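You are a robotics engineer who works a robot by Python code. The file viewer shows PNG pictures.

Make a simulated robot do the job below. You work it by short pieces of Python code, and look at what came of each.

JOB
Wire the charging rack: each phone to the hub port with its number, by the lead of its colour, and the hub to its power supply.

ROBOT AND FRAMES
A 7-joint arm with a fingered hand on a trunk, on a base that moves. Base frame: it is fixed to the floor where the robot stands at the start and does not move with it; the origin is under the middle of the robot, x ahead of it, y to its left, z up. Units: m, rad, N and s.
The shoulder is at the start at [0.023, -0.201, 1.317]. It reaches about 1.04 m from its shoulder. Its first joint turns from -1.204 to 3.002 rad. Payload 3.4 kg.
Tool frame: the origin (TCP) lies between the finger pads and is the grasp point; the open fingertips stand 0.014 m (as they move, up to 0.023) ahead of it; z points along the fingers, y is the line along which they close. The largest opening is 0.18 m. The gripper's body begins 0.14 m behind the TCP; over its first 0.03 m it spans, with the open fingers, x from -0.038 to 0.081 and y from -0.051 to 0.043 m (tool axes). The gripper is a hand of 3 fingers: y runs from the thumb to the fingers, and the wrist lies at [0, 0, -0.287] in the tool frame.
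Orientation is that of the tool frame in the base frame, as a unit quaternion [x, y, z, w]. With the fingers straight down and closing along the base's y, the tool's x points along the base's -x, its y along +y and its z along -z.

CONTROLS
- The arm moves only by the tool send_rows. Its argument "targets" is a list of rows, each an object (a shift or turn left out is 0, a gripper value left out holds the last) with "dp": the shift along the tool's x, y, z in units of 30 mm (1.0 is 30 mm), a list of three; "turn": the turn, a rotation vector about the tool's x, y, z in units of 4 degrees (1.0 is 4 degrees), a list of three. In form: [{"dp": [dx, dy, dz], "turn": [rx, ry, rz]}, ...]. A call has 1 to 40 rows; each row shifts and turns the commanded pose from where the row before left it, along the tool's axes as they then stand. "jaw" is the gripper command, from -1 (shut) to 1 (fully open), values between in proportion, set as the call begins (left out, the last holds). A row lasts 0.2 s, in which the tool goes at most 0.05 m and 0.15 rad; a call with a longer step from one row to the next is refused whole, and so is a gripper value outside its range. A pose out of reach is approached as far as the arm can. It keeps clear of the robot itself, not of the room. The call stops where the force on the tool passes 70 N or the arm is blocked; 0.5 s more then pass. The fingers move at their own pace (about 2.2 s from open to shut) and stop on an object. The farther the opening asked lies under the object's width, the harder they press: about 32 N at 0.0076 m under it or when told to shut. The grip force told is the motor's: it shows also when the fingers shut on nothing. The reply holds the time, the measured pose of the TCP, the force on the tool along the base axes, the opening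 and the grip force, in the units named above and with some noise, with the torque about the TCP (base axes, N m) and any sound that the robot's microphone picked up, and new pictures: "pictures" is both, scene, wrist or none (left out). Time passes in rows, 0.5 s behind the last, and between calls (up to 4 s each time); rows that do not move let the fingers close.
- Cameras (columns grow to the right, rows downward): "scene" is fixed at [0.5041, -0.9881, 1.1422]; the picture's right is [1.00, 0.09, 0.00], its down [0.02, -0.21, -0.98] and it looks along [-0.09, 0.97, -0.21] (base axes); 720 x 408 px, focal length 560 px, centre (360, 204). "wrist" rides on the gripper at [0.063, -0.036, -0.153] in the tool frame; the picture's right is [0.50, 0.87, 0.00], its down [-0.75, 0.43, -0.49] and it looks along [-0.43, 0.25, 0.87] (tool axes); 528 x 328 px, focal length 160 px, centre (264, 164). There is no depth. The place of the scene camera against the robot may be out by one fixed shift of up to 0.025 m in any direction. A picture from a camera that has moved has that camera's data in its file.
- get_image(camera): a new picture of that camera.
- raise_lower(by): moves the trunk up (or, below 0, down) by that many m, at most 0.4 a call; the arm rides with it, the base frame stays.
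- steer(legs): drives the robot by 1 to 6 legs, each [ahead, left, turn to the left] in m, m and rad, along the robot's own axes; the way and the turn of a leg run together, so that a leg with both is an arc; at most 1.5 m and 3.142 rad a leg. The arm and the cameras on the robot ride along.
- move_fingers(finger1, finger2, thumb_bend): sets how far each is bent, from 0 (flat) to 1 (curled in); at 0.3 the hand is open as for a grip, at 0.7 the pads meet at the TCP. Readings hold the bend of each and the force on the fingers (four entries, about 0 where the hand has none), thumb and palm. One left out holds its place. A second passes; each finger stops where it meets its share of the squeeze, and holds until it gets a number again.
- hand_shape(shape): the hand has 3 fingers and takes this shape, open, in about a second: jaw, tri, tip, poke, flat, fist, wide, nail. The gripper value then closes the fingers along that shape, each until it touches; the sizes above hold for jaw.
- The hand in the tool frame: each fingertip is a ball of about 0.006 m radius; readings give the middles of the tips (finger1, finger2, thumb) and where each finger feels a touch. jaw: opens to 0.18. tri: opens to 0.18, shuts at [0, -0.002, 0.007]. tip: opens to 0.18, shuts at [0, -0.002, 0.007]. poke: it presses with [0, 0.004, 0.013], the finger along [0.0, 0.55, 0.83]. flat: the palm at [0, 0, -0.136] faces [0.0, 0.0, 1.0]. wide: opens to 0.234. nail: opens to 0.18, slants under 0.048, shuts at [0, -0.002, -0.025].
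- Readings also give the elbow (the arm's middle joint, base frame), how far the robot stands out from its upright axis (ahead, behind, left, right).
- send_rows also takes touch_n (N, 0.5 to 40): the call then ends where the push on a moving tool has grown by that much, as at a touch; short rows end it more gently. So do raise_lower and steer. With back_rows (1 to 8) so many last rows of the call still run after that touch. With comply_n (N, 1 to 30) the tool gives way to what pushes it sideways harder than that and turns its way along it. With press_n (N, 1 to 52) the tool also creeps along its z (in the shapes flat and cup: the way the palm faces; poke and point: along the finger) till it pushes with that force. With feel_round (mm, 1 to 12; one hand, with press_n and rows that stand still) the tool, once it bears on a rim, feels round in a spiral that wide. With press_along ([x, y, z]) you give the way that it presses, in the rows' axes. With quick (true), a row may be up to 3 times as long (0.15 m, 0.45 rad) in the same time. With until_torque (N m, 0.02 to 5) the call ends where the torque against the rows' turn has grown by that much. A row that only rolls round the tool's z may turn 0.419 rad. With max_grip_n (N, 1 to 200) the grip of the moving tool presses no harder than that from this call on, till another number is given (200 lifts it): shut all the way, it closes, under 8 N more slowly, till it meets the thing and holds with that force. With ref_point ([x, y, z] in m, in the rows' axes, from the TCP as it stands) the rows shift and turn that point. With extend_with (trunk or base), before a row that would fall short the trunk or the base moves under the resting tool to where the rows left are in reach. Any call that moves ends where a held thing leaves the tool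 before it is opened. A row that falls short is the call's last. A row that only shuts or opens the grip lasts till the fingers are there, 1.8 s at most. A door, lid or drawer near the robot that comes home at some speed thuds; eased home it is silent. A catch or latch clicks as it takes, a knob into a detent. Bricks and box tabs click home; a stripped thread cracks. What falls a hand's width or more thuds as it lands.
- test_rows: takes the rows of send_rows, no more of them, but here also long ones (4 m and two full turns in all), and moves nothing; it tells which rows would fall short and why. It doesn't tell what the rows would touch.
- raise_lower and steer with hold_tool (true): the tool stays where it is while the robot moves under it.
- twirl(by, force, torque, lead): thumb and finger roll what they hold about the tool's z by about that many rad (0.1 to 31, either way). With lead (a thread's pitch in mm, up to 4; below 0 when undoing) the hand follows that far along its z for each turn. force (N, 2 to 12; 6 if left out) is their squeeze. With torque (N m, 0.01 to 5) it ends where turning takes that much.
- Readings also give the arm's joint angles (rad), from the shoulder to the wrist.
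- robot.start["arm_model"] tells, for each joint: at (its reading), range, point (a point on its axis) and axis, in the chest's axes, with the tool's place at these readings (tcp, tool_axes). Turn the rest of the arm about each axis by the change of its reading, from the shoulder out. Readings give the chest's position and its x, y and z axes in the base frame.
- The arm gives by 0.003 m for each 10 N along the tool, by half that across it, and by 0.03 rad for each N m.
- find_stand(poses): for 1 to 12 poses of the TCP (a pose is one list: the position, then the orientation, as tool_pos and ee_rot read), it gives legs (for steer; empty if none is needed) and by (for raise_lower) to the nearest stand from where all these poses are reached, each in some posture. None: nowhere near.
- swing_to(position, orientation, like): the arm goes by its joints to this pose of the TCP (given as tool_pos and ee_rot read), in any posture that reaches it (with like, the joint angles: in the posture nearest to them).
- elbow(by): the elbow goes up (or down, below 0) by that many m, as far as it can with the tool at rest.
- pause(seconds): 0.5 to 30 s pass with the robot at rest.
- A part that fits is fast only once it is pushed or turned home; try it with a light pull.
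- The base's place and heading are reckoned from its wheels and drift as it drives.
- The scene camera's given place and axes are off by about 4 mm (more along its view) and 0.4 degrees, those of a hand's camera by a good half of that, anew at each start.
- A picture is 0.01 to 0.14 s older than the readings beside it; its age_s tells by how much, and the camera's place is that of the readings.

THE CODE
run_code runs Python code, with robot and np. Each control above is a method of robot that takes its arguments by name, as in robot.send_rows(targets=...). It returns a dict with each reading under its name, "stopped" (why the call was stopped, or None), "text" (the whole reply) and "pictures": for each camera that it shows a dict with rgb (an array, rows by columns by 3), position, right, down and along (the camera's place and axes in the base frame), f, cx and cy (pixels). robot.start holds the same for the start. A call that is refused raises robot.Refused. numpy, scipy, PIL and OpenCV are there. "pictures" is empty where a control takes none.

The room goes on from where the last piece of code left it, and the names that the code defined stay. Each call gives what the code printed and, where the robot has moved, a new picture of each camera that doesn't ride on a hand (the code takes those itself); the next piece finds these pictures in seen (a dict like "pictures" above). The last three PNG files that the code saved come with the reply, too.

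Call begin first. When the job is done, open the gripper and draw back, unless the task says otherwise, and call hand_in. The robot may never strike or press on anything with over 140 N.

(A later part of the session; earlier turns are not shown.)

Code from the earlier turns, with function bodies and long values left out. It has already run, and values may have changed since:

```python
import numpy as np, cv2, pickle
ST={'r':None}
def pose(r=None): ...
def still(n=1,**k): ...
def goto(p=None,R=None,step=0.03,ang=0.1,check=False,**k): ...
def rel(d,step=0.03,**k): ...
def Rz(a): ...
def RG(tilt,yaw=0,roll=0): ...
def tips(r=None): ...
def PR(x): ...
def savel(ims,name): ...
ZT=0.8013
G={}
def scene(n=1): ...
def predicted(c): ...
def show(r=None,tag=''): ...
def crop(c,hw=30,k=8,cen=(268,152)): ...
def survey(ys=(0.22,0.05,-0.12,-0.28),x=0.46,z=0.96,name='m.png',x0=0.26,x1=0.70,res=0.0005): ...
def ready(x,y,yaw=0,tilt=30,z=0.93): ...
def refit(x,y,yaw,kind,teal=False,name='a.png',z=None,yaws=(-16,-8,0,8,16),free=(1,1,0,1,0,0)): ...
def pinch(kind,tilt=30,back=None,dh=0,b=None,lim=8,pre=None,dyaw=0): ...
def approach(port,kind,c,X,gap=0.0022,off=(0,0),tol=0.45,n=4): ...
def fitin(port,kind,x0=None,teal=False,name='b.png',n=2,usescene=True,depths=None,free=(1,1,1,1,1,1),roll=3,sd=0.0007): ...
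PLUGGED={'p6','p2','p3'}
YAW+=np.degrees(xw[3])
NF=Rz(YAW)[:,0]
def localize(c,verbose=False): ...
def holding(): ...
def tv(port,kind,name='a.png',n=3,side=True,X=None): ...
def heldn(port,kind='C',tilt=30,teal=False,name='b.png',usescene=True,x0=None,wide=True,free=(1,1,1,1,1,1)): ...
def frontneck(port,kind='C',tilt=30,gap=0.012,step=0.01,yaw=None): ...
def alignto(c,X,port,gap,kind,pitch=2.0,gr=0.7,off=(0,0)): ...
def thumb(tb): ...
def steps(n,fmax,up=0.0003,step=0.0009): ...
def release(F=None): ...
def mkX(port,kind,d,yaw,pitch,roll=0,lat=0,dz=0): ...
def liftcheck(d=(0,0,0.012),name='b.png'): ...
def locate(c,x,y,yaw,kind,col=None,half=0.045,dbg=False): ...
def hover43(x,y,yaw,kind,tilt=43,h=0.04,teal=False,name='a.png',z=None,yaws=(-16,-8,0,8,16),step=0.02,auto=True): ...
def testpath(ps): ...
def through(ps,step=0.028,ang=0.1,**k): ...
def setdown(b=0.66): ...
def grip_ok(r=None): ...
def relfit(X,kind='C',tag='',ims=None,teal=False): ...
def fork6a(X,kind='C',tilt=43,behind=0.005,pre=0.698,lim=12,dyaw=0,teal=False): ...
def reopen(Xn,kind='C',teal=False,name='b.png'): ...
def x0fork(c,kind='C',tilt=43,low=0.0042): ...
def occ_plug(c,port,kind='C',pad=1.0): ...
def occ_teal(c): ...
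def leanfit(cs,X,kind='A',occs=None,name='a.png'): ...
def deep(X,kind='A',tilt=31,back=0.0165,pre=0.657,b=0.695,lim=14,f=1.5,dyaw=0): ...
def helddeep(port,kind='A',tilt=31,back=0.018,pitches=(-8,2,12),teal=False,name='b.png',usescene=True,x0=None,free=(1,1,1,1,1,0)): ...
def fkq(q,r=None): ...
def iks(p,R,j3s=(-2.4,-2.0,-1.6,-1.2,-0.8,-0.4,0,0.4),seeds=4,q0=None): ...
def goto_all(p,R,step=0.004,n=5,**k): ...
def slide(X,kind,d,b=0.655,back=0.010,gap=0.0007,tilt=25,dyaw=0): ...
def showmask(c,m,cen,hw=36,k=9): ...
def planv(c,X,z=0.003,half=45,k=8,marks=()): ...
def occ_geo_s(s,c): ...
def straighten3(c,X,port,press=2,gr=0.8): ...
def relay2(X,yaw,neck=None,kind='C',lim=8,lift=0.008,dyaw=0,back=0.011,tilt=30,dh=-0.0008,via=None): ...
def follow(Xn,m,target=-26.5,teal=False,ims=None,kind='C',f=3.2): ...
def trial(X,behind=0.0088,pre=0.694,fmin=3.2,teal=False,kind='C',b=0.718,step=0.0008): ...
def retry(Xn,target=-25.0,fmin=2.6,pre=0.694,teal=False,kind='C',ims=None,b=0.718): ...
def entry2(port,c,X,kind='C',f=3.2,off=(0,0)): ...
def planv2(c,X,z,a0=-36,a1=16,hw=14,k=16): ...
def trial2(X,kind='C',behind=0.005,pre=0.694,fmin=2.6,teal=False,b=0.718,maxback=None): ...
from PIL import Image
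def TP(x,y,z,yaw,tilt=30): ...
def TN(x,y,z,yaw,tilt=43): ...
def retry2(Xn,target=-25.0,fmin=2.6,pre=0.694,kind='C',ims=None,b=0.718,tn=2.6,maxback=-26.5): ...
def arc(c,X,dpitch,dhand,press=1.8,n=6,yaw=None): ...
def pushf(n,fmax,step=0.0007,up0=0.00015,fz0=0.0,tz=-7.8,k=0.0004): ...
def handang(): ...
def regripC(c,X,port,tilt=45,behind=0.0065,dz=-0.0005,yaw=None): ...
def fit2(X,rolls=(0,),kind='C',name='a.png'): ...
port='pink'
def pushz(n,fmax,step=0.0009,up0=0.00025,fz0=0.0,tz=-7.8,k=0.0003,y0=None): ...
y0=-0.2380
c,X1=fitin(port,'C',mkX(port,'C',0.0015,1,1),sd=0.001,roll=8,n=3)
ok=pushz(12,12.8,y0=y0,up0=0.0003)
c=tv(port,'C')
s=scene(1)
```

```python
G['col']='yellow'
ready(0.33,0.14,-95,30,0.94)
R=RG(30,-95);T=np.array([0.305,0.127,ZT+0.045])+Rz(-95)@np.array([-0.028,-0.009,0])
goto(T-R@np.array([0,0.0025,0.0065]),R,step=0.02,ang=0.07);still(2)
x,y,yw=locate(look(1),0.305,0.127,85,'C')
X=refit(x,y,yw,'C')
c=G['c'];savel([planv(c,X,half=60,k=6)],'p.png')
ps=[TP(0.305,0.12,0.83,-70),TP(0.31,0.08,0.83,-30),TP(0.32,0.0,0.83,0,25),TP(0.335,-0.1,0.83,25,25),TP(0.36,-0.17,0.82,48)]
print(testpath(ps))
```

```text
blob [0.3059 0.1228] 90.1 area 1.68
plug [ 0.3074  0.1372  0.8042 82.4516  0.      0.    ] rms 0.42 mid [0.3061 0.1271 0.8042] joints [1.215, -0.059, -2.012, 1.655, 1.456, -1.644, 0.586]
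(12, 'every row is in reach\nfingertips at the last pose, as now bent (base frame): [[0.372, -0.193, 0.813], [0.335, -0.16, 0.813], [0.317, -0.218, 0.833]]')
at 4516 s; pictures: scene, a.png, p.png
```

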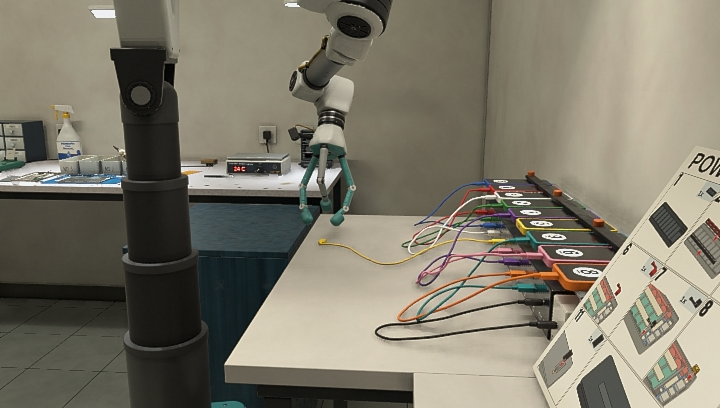

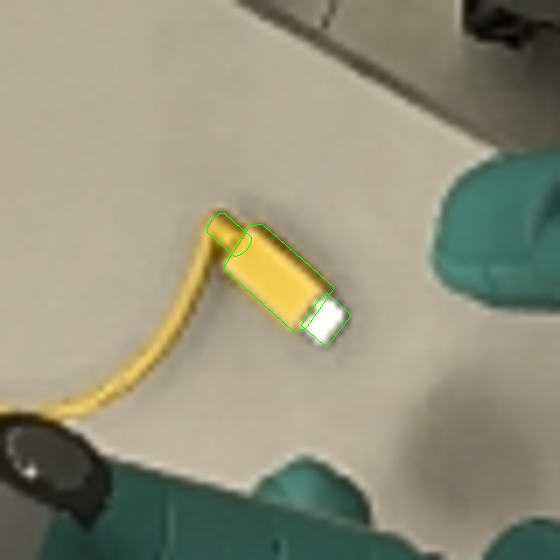

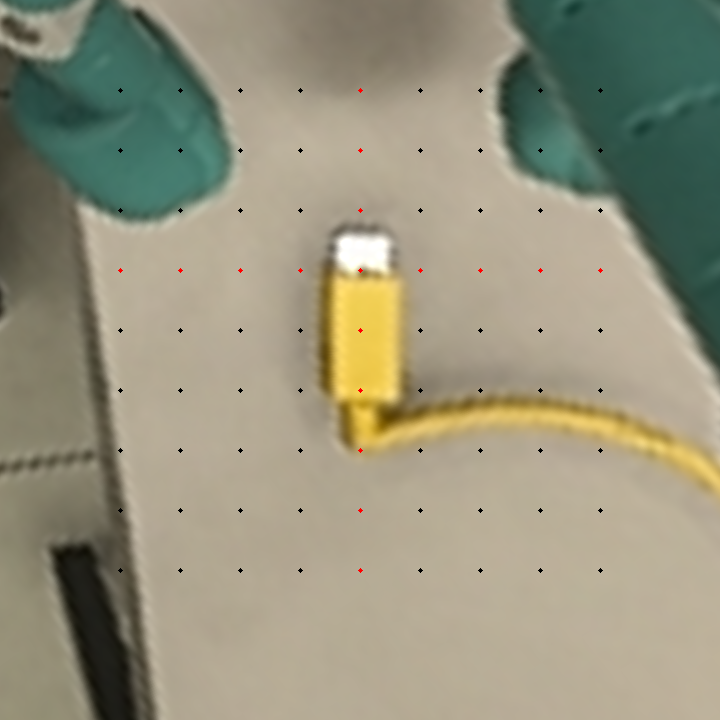

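```python
G['X']=X
pinch('C',tilt=30,back=0.009,dh=-0.0008,lim=8,dyaw=-180);holding()
rel([0,0,0.008],step=0.003);show(wait(),'lift');holding()
for q in [(0.305,0.12,0.822,-65),(0.305,0.09,0.824,-30),(0.315,0.01,0.826,0,25),(0.33,-0.09,0.826,25,25)]:
    t=testpath([TP(*q)])
    if 'every row' not in t[1]: print(t);break
    through([TP(*q)],step=0.007,ang=0.06);show(wait(),'c');holding()
c=look(1);s=scene(1)
Image.fromarray(c['rgb']).resize((1584,984),Image.LANCZOS).save('w.png')
savel([crop(s,110,5,cen=(400,260))],'s.png');print(ST['r']['joint angles'])
```

```text
err [-0.2 -0.   0.3]
pre F [0.43, 0.25, -0.01] ff [0.0, 0.0] tips [ 12.6   8.6   7.3 -13.2   8.    7.4] mid 306.6 130.2 h8.7 tch [nan nan nan nan nan nan]  
closed F [0.33, -0.03, 3.17] ff [5.0, 5.3] tips [ 7.8  2.4  8.5 -8.8  3.9  8.2] mid 306.7 125.8 h10.7 tch [ 2. -1. -8. -2.  0. -7.]  
lift F [0.2, 0.44, 0.36] ff [4.7, 4.9] tips [ 7.   3.9  8.6 -9.3  6.4  8.8] mid 306.1 126.5 h15.3 tch [ 1. -1. -7. -3. -0. -7.]  
rows 10
c F [0.08, -0.02, 0.06] ff [4.5, 4.6] tips [ 7.   3.9  8.6 -9.3  6.4  8.8] mid 307.2 121.5 h18.7 tch [ 2.  0. -8. -3. -2. -8.]  
rows 11
c F [0.1, 0.1, -0.04] ff [4.3, 4.4] tips [ 7.   3.9  8.6 -8.   6.9  9. ] mid 306.2 91.3 h20.4 tch [ 1.  1. -8.  0. -2. -8.]  
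rows 12
c F [0.34, -0.05, -0.22] ff [4.2, 4.3] tips [ 7.   3.9  8.6 -8.   6.9  9. ] mid 313.4 9.8 h24.1 tch [-1.  2. -8. -1. -2. -8.]  
rows 15
c F [-0.1, 0.01, -0.07] ff [3.9, 4.3] tips [ 5.6  3.9  7.3 -8.7  8.7  9. ] mid 327.6 -90.3 h21.0 tch [ 2.  3. -9.  2.  0. -7.]  
[1.014, 1.075, -2.412, 2.323, -0.234, -1.103, -1.283]
at 4538 s; pictures: scene, w.png, s.png
```

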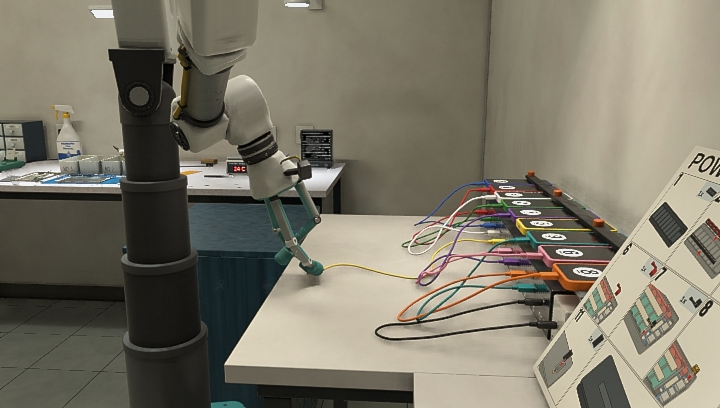

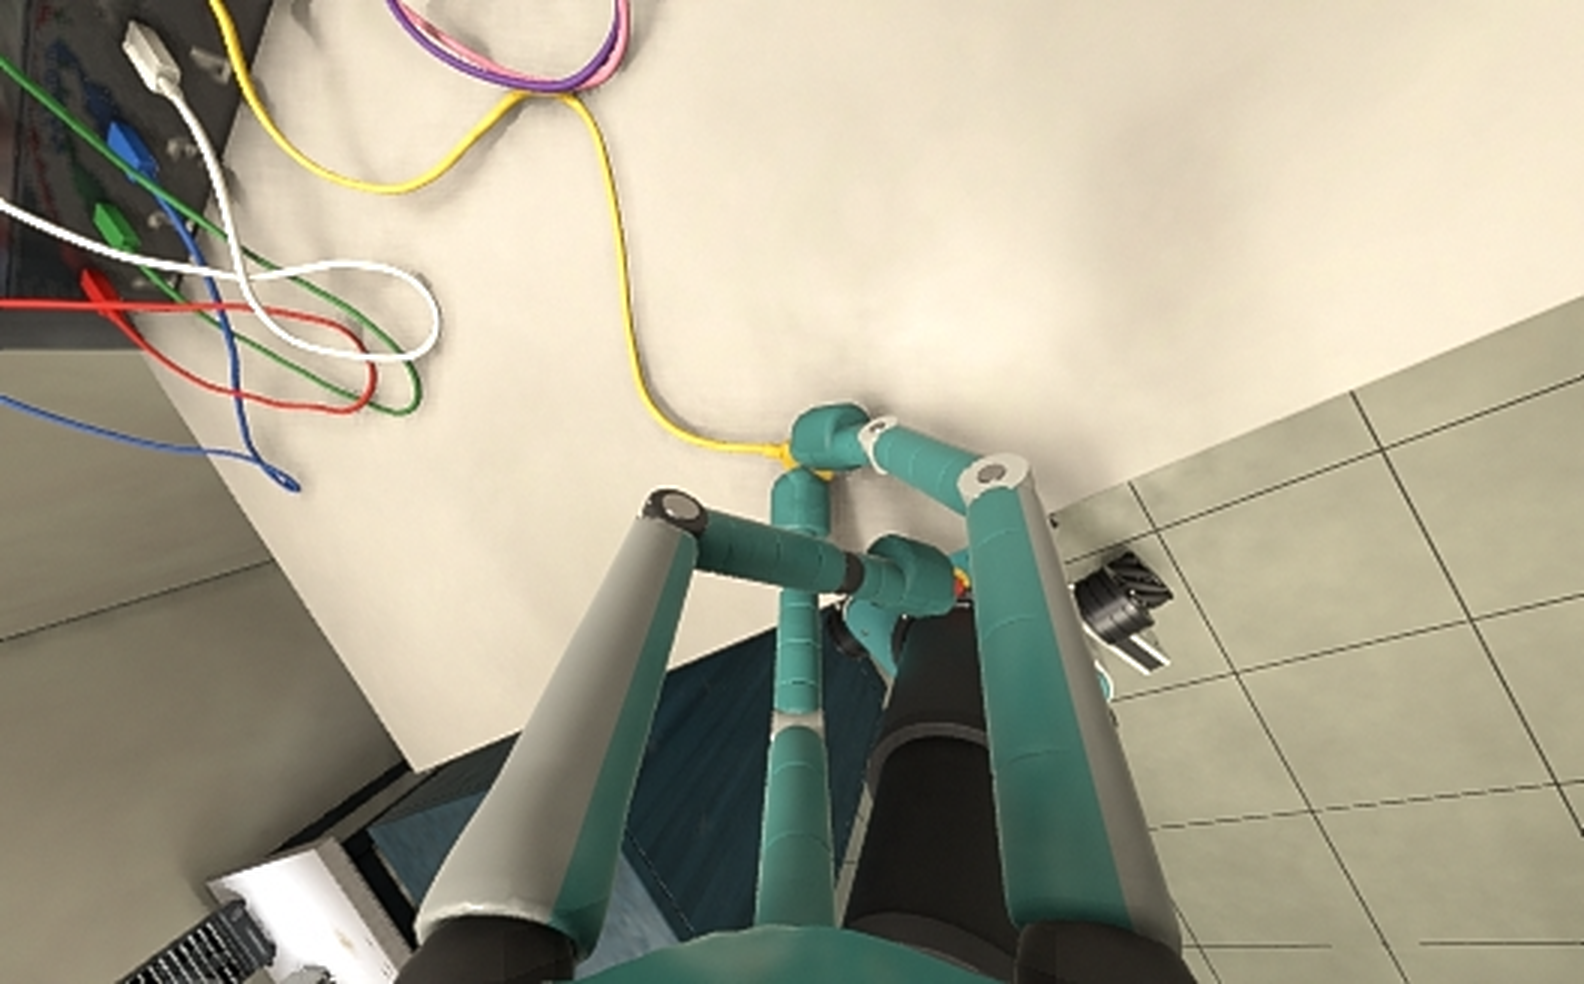

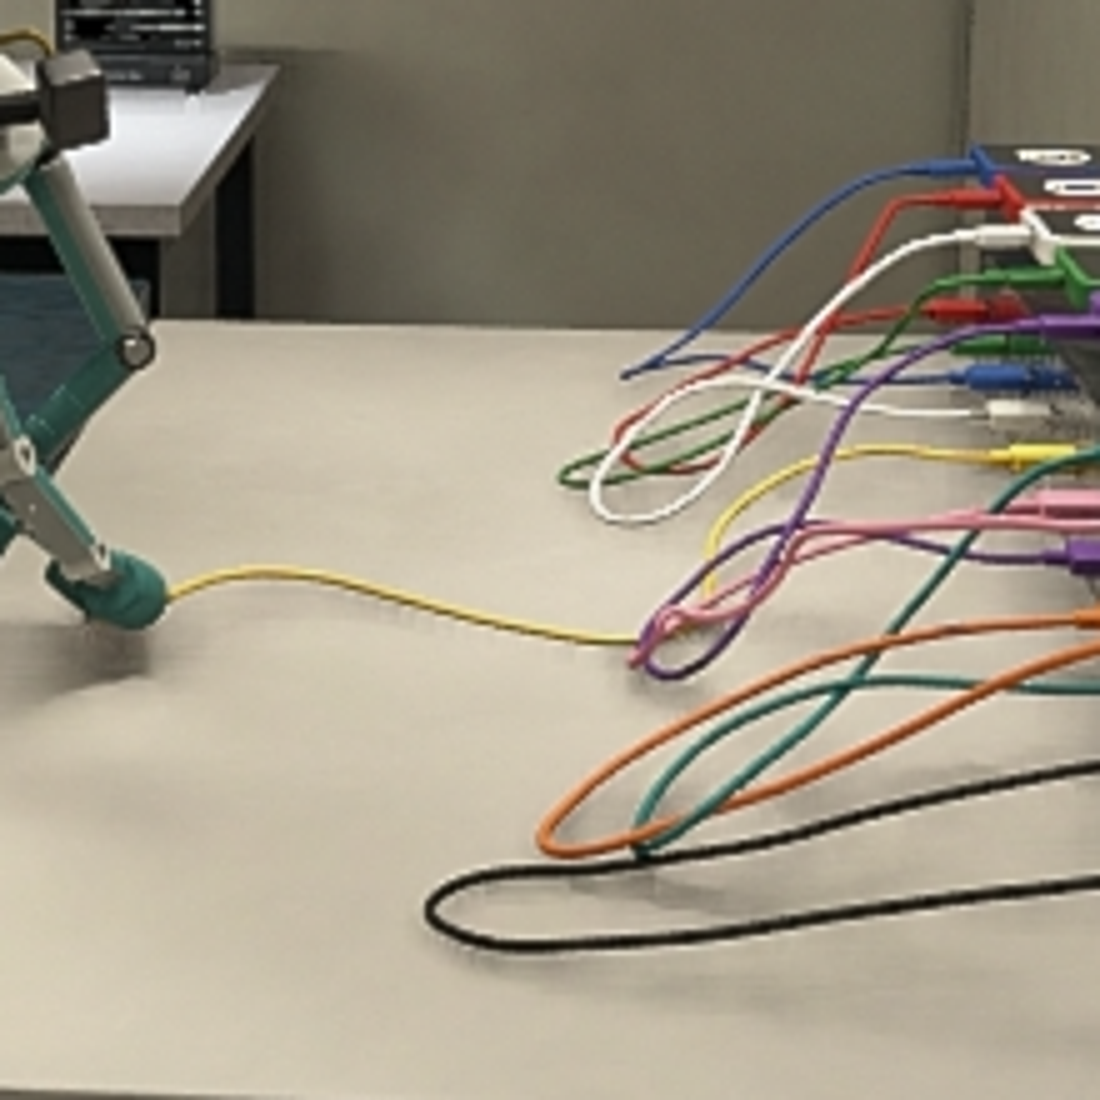

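```python
q=(0.345,-0.165,0.821,48,30)
t=testpath([TP(*q)]);print(t)
through([TP(*q)],step=0.006,ang=0.06);show(wait(),'c');holding()
setdown(b=0.655)
rel([0,0,0.07],step=0.02)
goto(np.array([0.39,-0.15,0.92]),RG(30,-40),step=0.02,ang=0.12);thumb(0.0)
goto(np.array([0.37,-0.14,0.90]),RG(43,-120),step=0.02,ang=0.12)
s=scene(2);savel([crop(s,110,5,cen=(400,260))],'s.png')
X=hover43(0.345,-0.165,-122,'C')
c=G['c'];savel([planv(c,X)],'p.png')
```

```text
(2, 'every row is in reach\nfingertips at the last pose, as now bent (base frame): [[0.351, -0.168, 0.821], [0.338, -0.162, 0.817], [0.302, -0.213, 0.835]]')
rows 13
c F [-0.43, 0.07, 0.02] ff [4.0, 4.2] tips [ 5.6  3.9  7.3 -8.7  8.7  9. ] mid 344.1 -166.3 h18.0 tch [ 1.  2. -7.  3.  0. -8.]  
blob [ 0.3478 -0.1593] -101.7 area 1.43
plug [   0.3454   -0.17      0.8042 -102.6646    0.        0.    ] rms 0.37 mid [ 0.3476 -0.1602  0.8042] joints [1.18, 0.593, -1.99, 1.855, 1.478, -1.7, 0.627]
at 4565 s; pictures: scene, s.png, a.png, p.png
```

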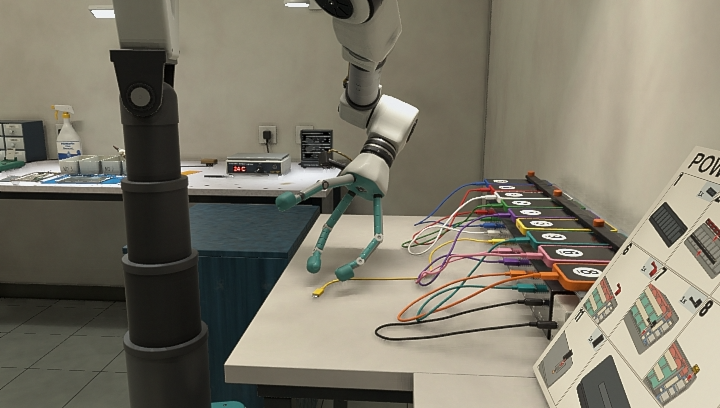

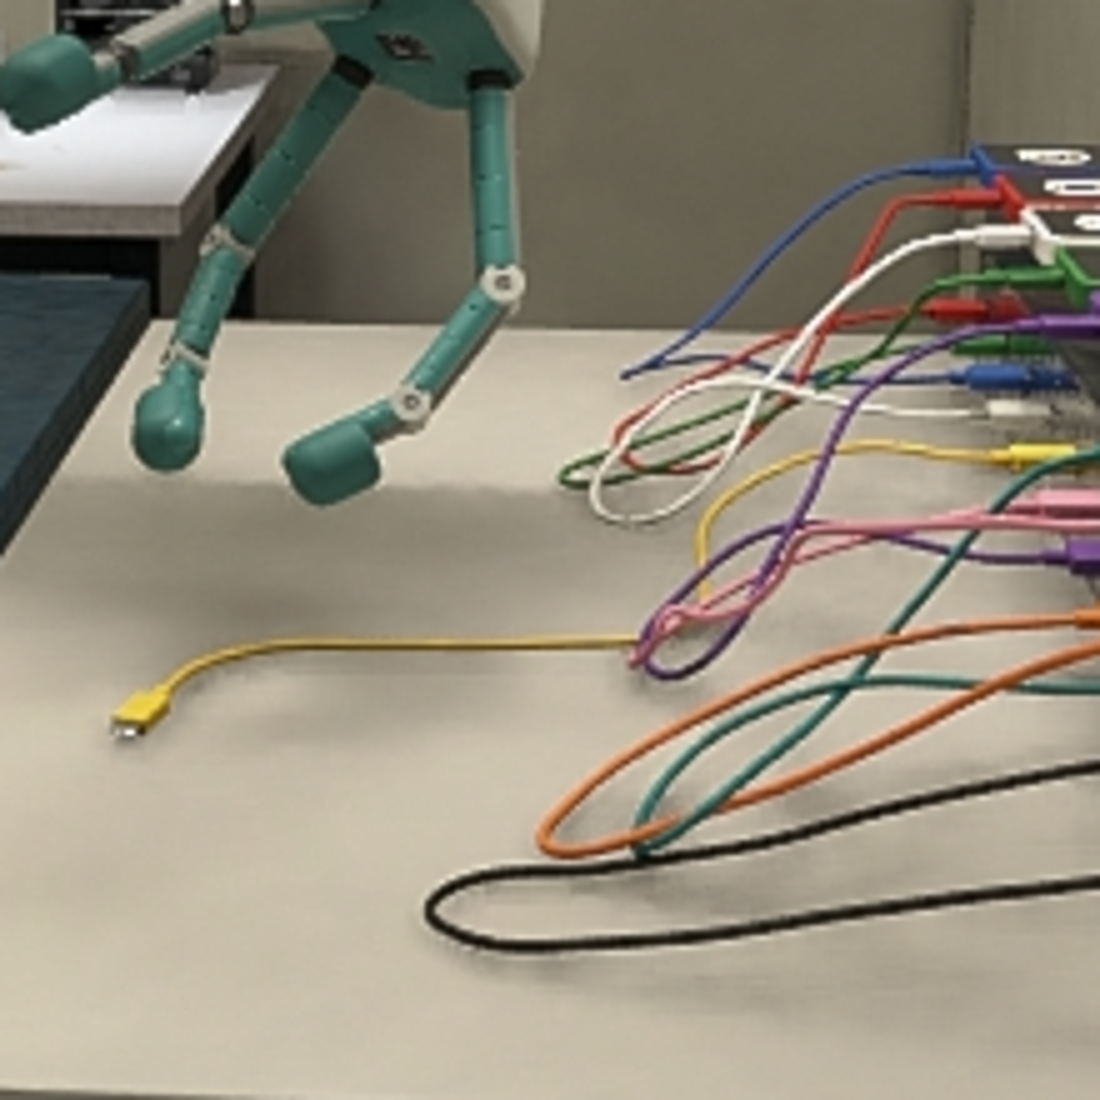

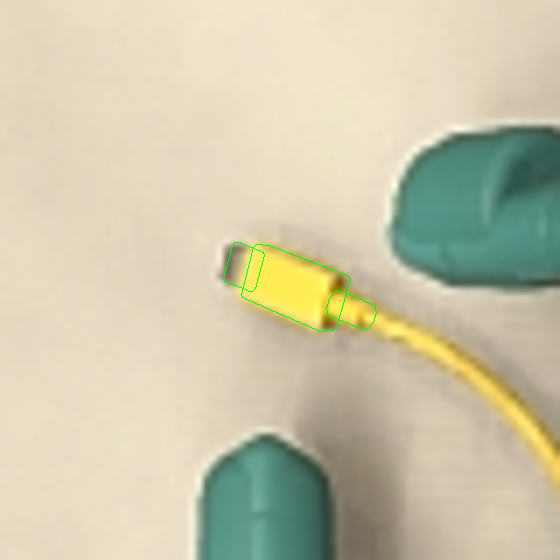

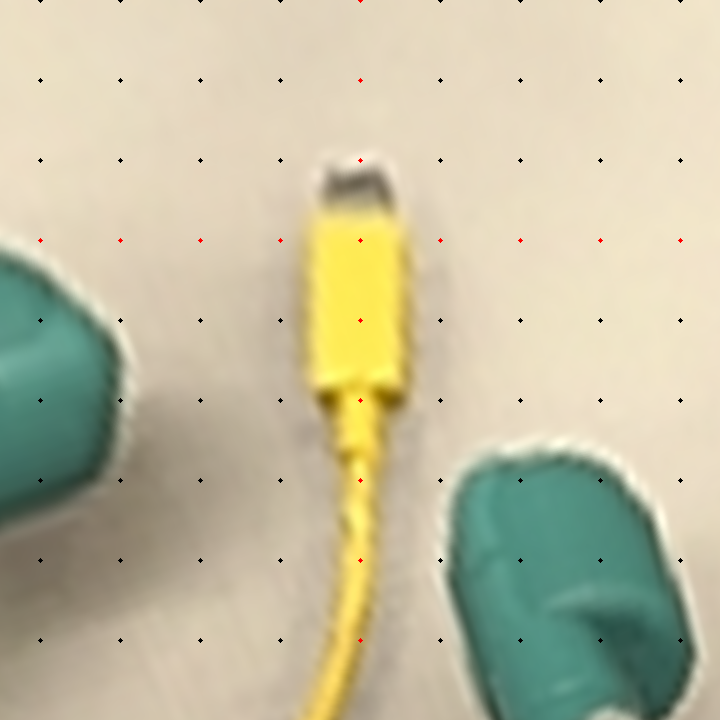

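```python
X=hover43(0.3476,-0.1602,X[3],'C')
Xn,ok=trial2(X,behind=0.005,pre=0.694,fmin=2.6,maxback=-26.3)
```

```text
blob [ 0.3461 -0.159 ] -101.8 area 1.43
plug [   0.3439   -0.1704    0.8042 -102.5417    0.        0.    ] rms 0.39 mid [ 0.3461 -0.1606  0.8042] joints [1.183, 0.529, -2.082, 1.981, 1.316, -1.758, 0.543]
above: mid in plug [-26.1  -0.3  15.9] dyaw 1 moved -0.2 | sep 14.9 off 0.5 h 16.1 Fz 0.2 ff [0.0, 0.1]
touch: mid in plug [-26.2   1.2   6.2] dyaw 1 moved 1.5 | sep 15.1 off 0.8 h 6.0 Fz 0.8 ff [0.4, 0.3]
!! stopped in row 1: the held thing left the tool; the commanded pose is now the measured one
STOPPED stopped in row 1: the held thing left the tool; the commanded pose is now the measured one
d0 F [-0.08, 0.01, 0.21] ff [0.3, 0.2] tips [ 6.7  3.8  6.6 -8.4  4.5  7.3] mid 348.5 -145.4 h6.4 tch [nan nan nan nan nan nan]  
d1 F [-0.02, 0.26, 2.56] ff [1.9, 1.3] tips [ 7.7  3.9  6.8 -7.1  3.7  7.9] mid 347.5 -144.9 h6.3 tch [ 2. -3. -7. -4. -0. -6.]  
d2 F [-0.06, 0.91, 5.16] ff [2.7, 1.8] tips [ 7.   4.3  8.1 -7.1  5.4  6.2] mid 348.4 -144.5 h4.7 tch [ 2. -3. -6. -4. -2. -6.]  
down: mid in plug [-27.1   0.1   5.9] dyaw 0 moved 0.0 | sep 14.1 off -0.1 h 4.7 Fz 5.2 ff [2.7, 1.8]
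at 4581 s; pictures: scene, a.png
```

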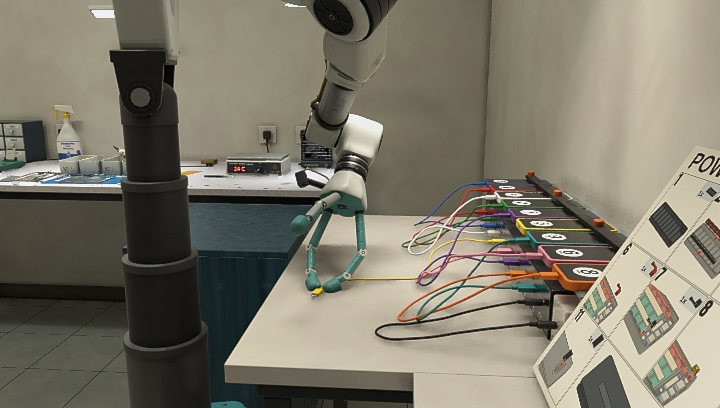

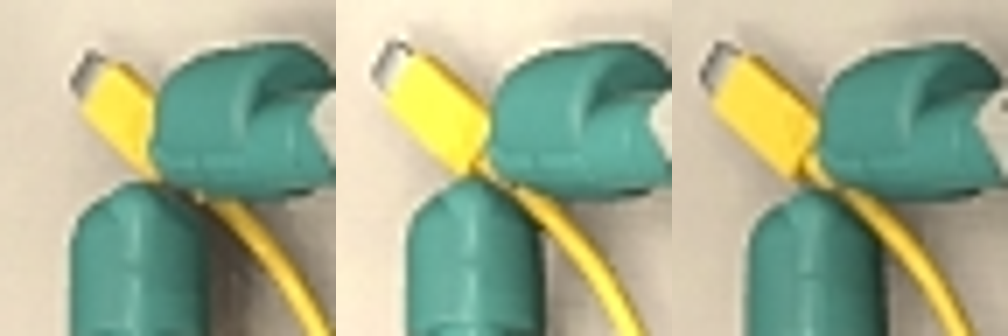

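```python
ims=[];Xn,ok=retry2(Xn,target=-25.2,ims=ims);savel(ims,'a.png')
if ok: liftcheck((0,0,0.01))
```

```text
!! stopped in row 3: the held thing left the tool; the commanded pose is now the measured one
STOPPED stopped in row 3: the held thing left the tool; the commanded pose is now the measured one
open: mid in plug [-25.4  -1.1  10.4] dyaw -1 moved -0.8 | sep 15.0 off 0.8 h 10.4 Fz -0.3 ff [0.0, 0.1]
touch: mid in plug [-25.3   0.6   6.5] dyaw 2 moved 2.1 | sep 14.8 off -0.1 h 4.9 Fz 7.3 ff [4.2, 3.9]
closed F [0.07, -0.25, 0.23] ff [6.3, 6.2] tips [ 5.1  1.3  5.9 -4.7  1.3  6.2] mid 347.6 -148.5 h7.7 tch [ 1. -4. -5. -2. -2. -4.]  
ok True
closed: mid in plug [-28.6   0.4   4.9] dyaw -0 moved 2.9 | sep 9.8 off 0.2 h 7.7 Fz 0.2 ff [6.3, 6.2]
lift F [0.09, 0.06, -0.12] ff [6.3, 6.3] tips [ 5.1  1.3  5.9 -4.7  1.3  6.2] mid 349.0 -148.3 h17.5 tch [ 2. -4. -5. -2. -3. -5.]
at 4591 s; pictures: scene, a.png, b.png
```

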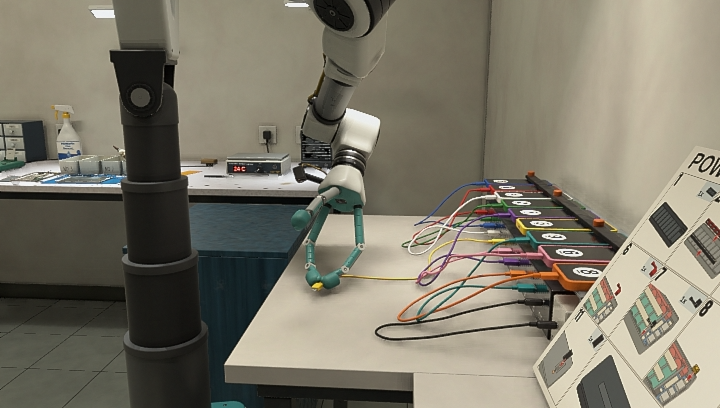

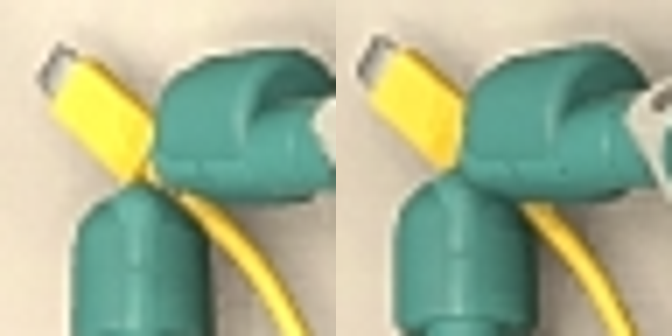

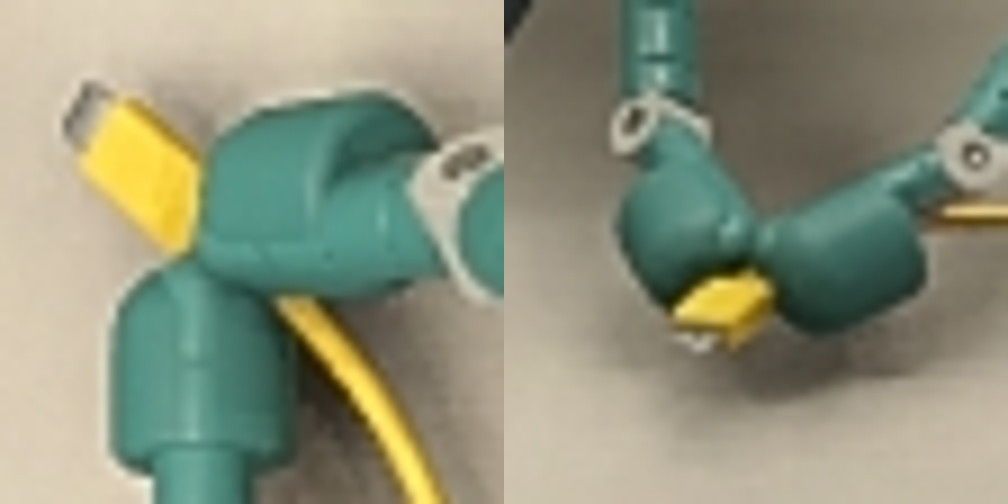

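```python
m=tips()[:2].mean(0)
for yw in (-85,-65):
    through([TN(m[0]+0.003,m[1],ZT+0.021,yw)],step=0.006,ang=0.05);show(wait(),'t%d'%yw);holding()
for q in [(0.365,-0.135,0.855,-55),(0.40,-0.115,0.885,-35),(0.46,-0.10,0.902,-15)]:
    t=testpath([TN(*q)])
    if 'every row' not in t[1]: print(t);break
    through([TN(*q)],step=0.006,ang=0.05);show(wait(),'c');holding()
c=look(1);s=scene(1)
Image.fromarray(c['rgb']).resize((1584,984),Image.LANCZOS).save('w.png')
savel([crop(s,130,4,cen=(450,270))],'s.png');print(ST['r']['joint angles'],ST['r']['elbow'])
```

```text
rows 6
t-85 F [0.26, 0.05, 0.27] ff [6.3, 6.6] tips [ 5.1  1.3  5.9 -4.7  1.3  6.2] mid 351.8 -149.6 h22.7 tch [ 2. -3. -6. -1. -3. -5.]  
rows 7
t-65 F [0.15, -0.01, -0.06] ff [6.4, 6.6] tips [ 5.1  1.3  5.9 -4.7  1.3  6.2] mid 351.3 -150.0 h22.2 tch [ 3. -2. -6.  0. -3. -6.]  
rows 7
c F [0.19, -0.13, -0.05] ff [6.4, 6.5] tips [ 5.1  1.3  5.9 -4.7  1.3  6.2] mid 365.8 -135.6 h54.1 tch [ 3. -1. -6. -1. -3. -5.]  
rows 9
c F [-0.2, -0.2, -0.31] ff [6.6, 6.5] tips [ 5.1  1.3  5.9 -4.7  1.3  6.2] mid 400.8 -116.4 h83.6 tch [ 4. -0. -6.  1. -3. -6.]  
rows 11
c F [-0.04, 0.07, -0.06] ff [6.6, 6.6] tips [ 5.1  1.3  5.9 -4.7  1.3  6.2] mid 461.3 -98.9 h101.7 tch [ 3.  2. -6.  2. -2. -5.]  
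[1.353, 0.719, -2.548, 2.342, 0.134, -1.672, -0.499] [0.4057, -0.3222, 1.3109]
at 4603 s; pictures: scene, w.png, s.png
```

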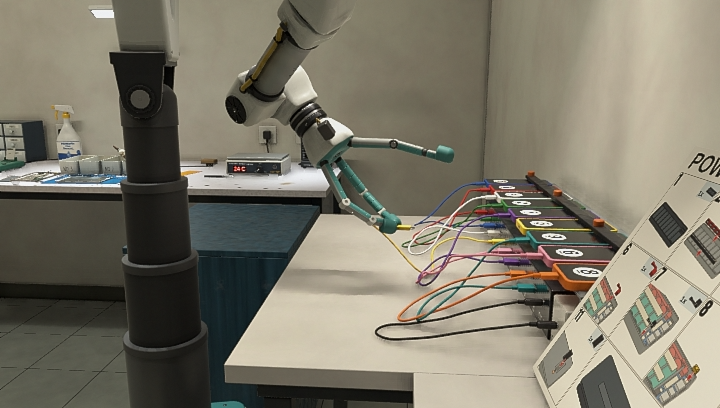

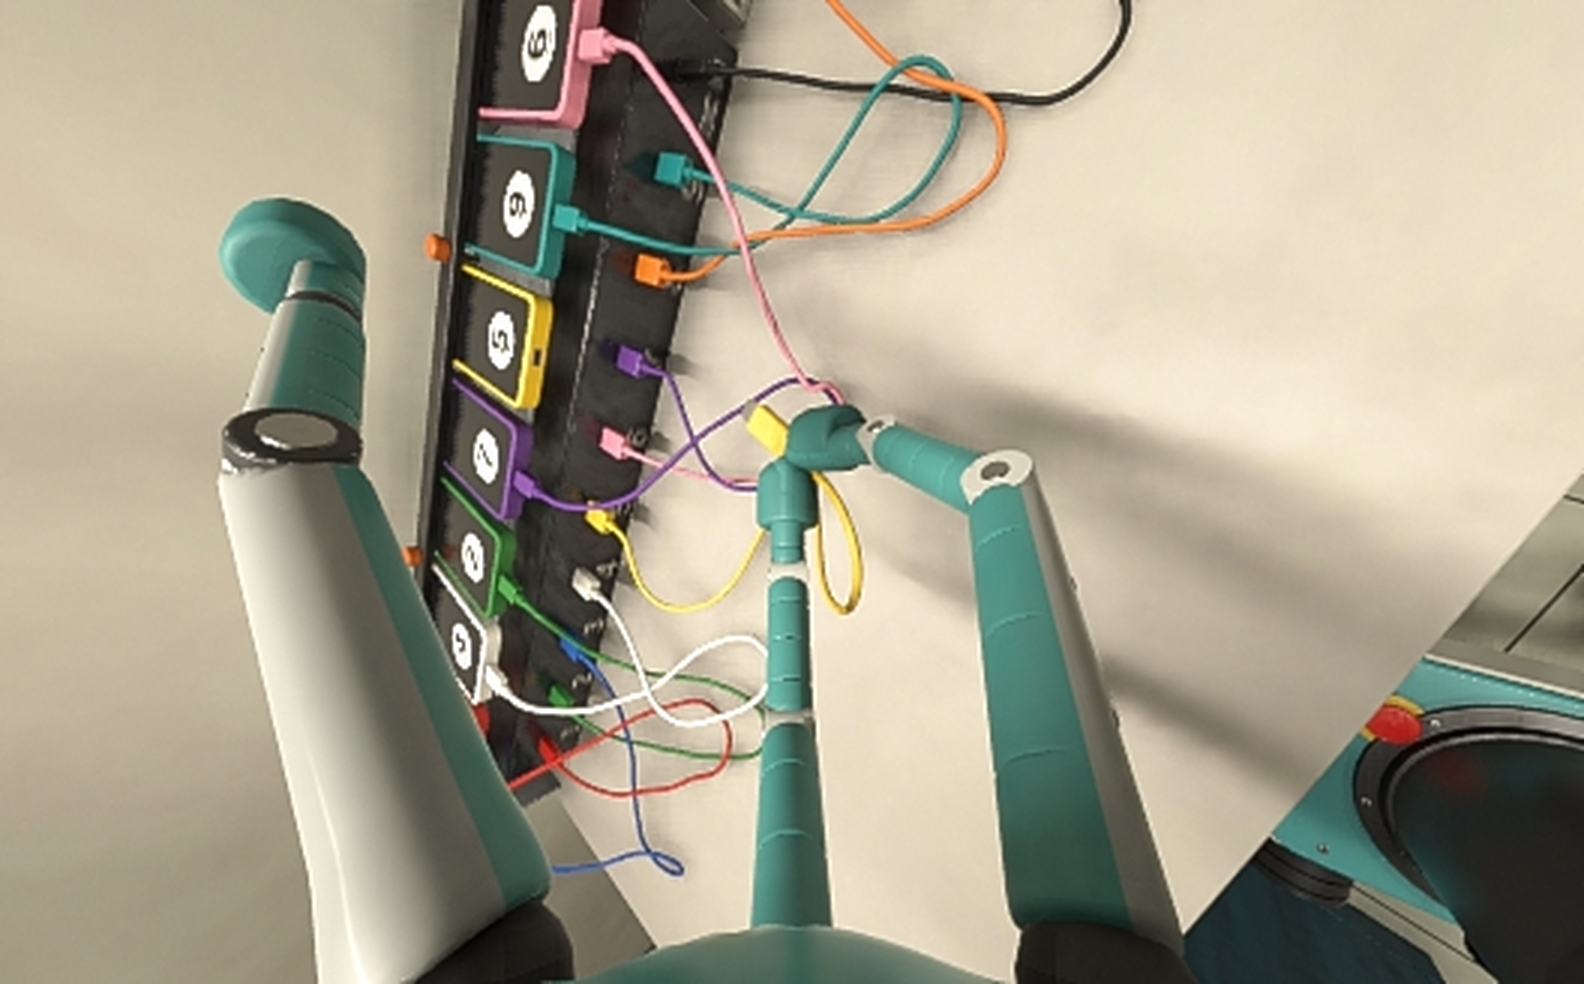

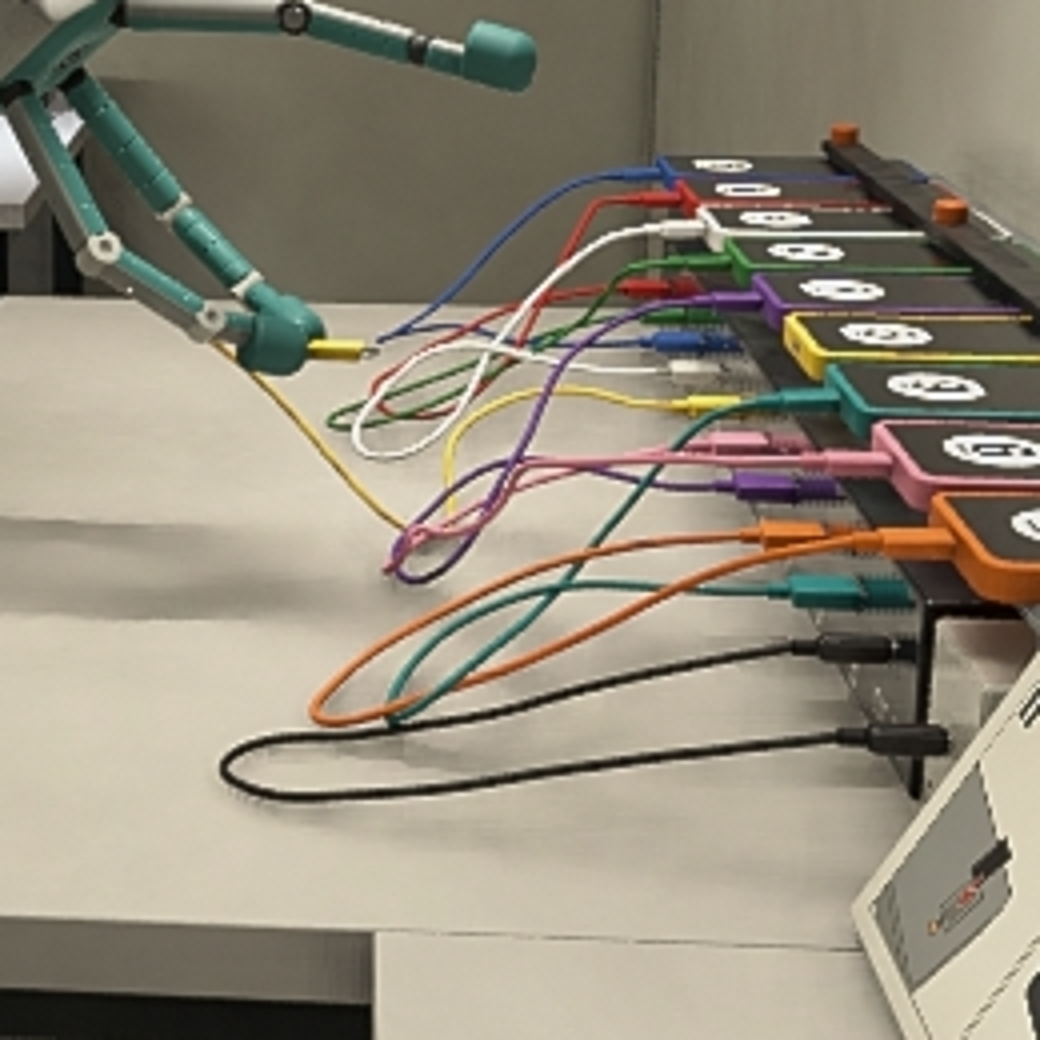

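```python
port='yellow';G['low']=0.0045
for q in [(0.52,-0.088,0.907,-5),(0.58,-0.078,0.905,YAW)]:
    through([TN(*q)],step=0.005,ang=0.05);show(wait(),'c');holding()
frontneck(port,tilt=43,gap=0.015,step=0.005);holding()
s=scene(1);savel([crop(s,110,4,cen=(470,250))],'s.png')
c=localize(look(2)); c,X=heldn(port,tilt=43,x0=x0fork(c))
print('tips in plug',(PR(X).T@(tips()[:2].mean(0)-pose()[0]+c['p']-X[:3])*1000).round(1))
```

```text
rows 13
c F [-0.13, 0.14, -0.07] ff [6.6, 6.5] tips [ 5.1  1.3  5.9 -4.7  1.3  6.2] mid 520.5 -89.1 h106.3 tch [ 4.  2. -6.  3. -1. -6.]  
rows 13
c F [-0.22, 0.19, -0.1] ff [6.6, 6.6] tips [ 5.1  1.3  5.9 -4.7  1.3  6.2] mid 580.0 -78.7 h103.6 tch [ 3.  1. -5.  3. -1. -6.]  
front F [-0.04, 0.15, -0.01] ff [6.6, 6.6] tips [ 5.1  1.3  5.9 -4.7  1.3  6.2] mid 618.2 -77.7 h102.2 tch [ 3.  1. -6.  2. -1. -6.]  
heldn tip [-11.9   1.5   1.1] [ 1.5 -0.7  1.7] rms 0.58 pinch [-28.   -0.5   0.2]
tips in plug [-27.9  -0.4   4.7]
at 4613 s; pictures: scene, s.png, b.png
```

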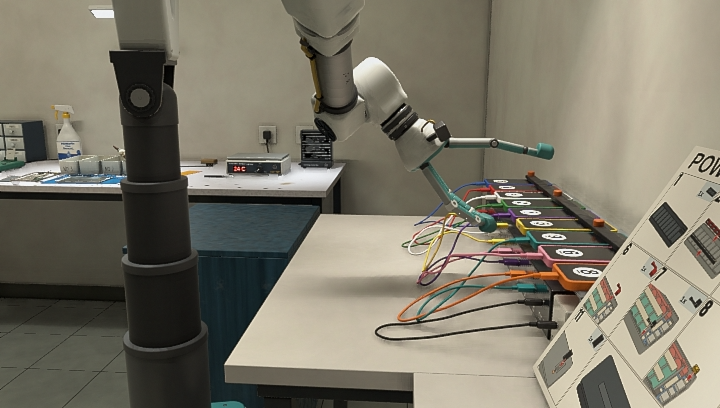

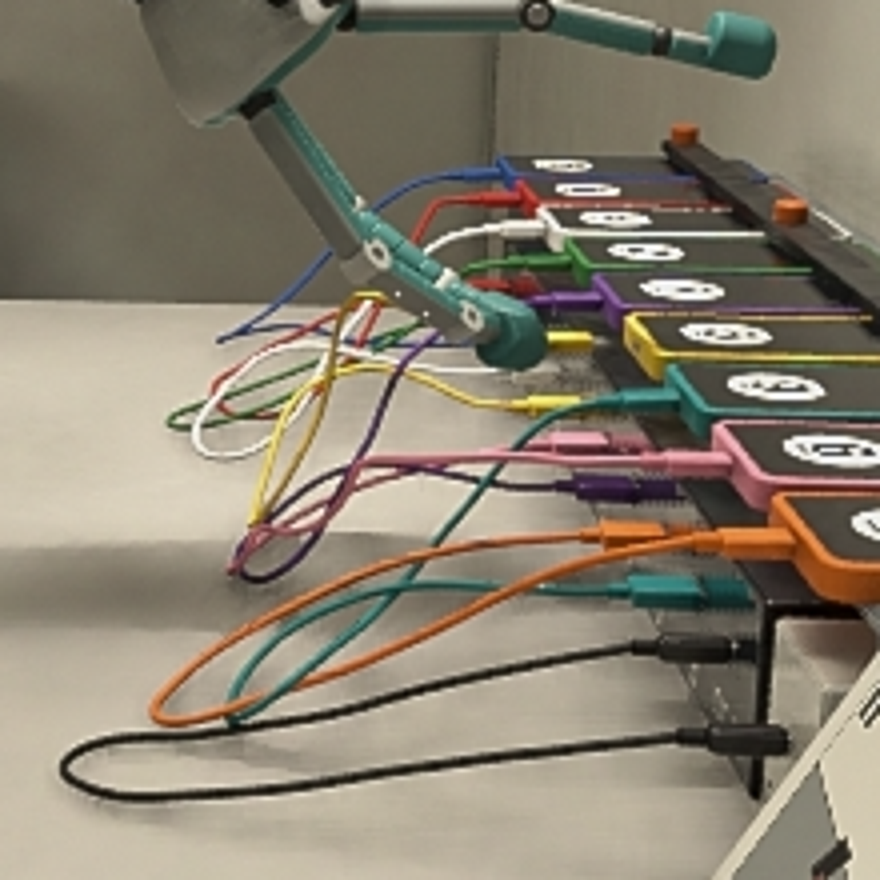

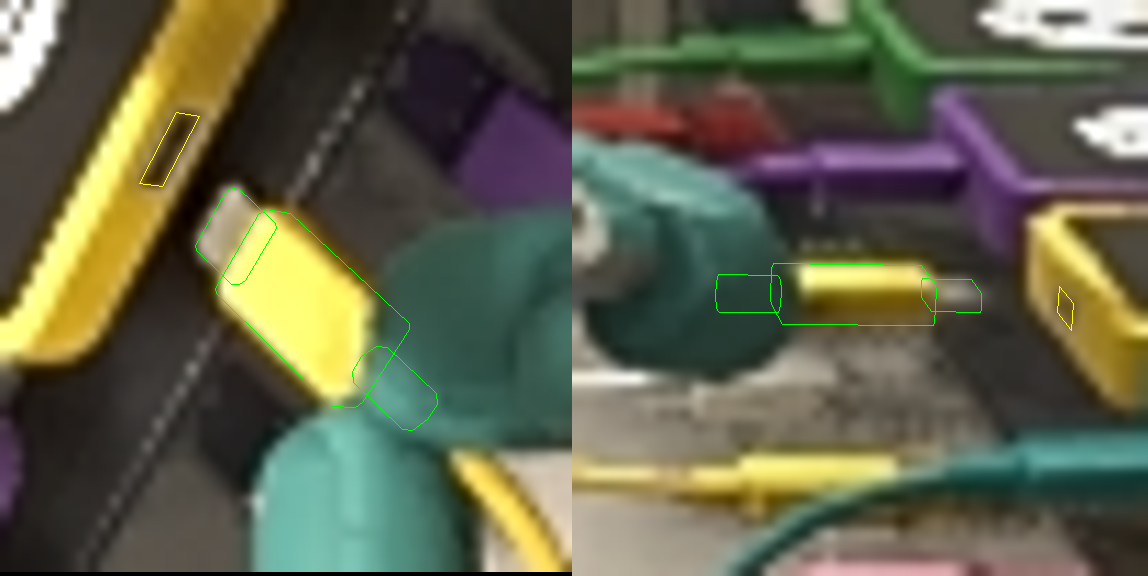

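```python
alignto(c,X,port,0.004,'C',pitch=1.0);holding()
c=localize(look(3));c,X=heldn(port,tilt=43,x0=predicted(c),name='c.png')
c,X=approach(port,'C',c,X,gap=0.0018,tol=0.4,n=4,off=(-0.0002,-0.0005))
rel(NF*0.0048,step=0.0005,touch_n=1.3); show(wait(),'touch')
steps(3,1.8,up=0.0)
c,X1=fitin(port,'C',mkX(port,'C',0.0,1,1),sd=0.003,roll=8,n=3)
print('tips in plug',(PR(X1).T@(tips()[:2].mean(0)-pose()[0]+c['p']-X1[:3])*1000).round(1))
c=tv(port,'C')
```

```text
heldn tip [-3.  -0.1 -0.4] [0.6 0.4 0.2] rms 0.61 pinch [-27.6  -0.4   0.3]
appr [-1.7 -0.   0.2]
appr [-3.   0.2 -0. ]
appr [-1.8 -0.7 -0.4]
appr [-1.6  0.4 -0.8]
touch F [0.3, -0.13, 0.23] ff [5.8, 5.6] tips [ 4.8  2.9  5.5 -4.7  1.3  6.2] mid 630.9 -76.7 h100.9 tch [ 5.  1. -5.  2. -1. -5.]  
p0 F [-2.06, 0.36, -0.17] ff [5.5, 6.4] tips [ 4.8  2.9  5.5 -5.   2.2  5.9] mid 631.4 -77.6 h101.0 tch [ 3.  1. -5.  3. -2. -6.]  
fit [1.6 0.1 1.6] rms 0.63 tip [-0.2  0.6 -0.4]
tips in plug [-28.    0.4   4.4]
at 4622 s; pictures: scene, c.png, b.png, a.png
```

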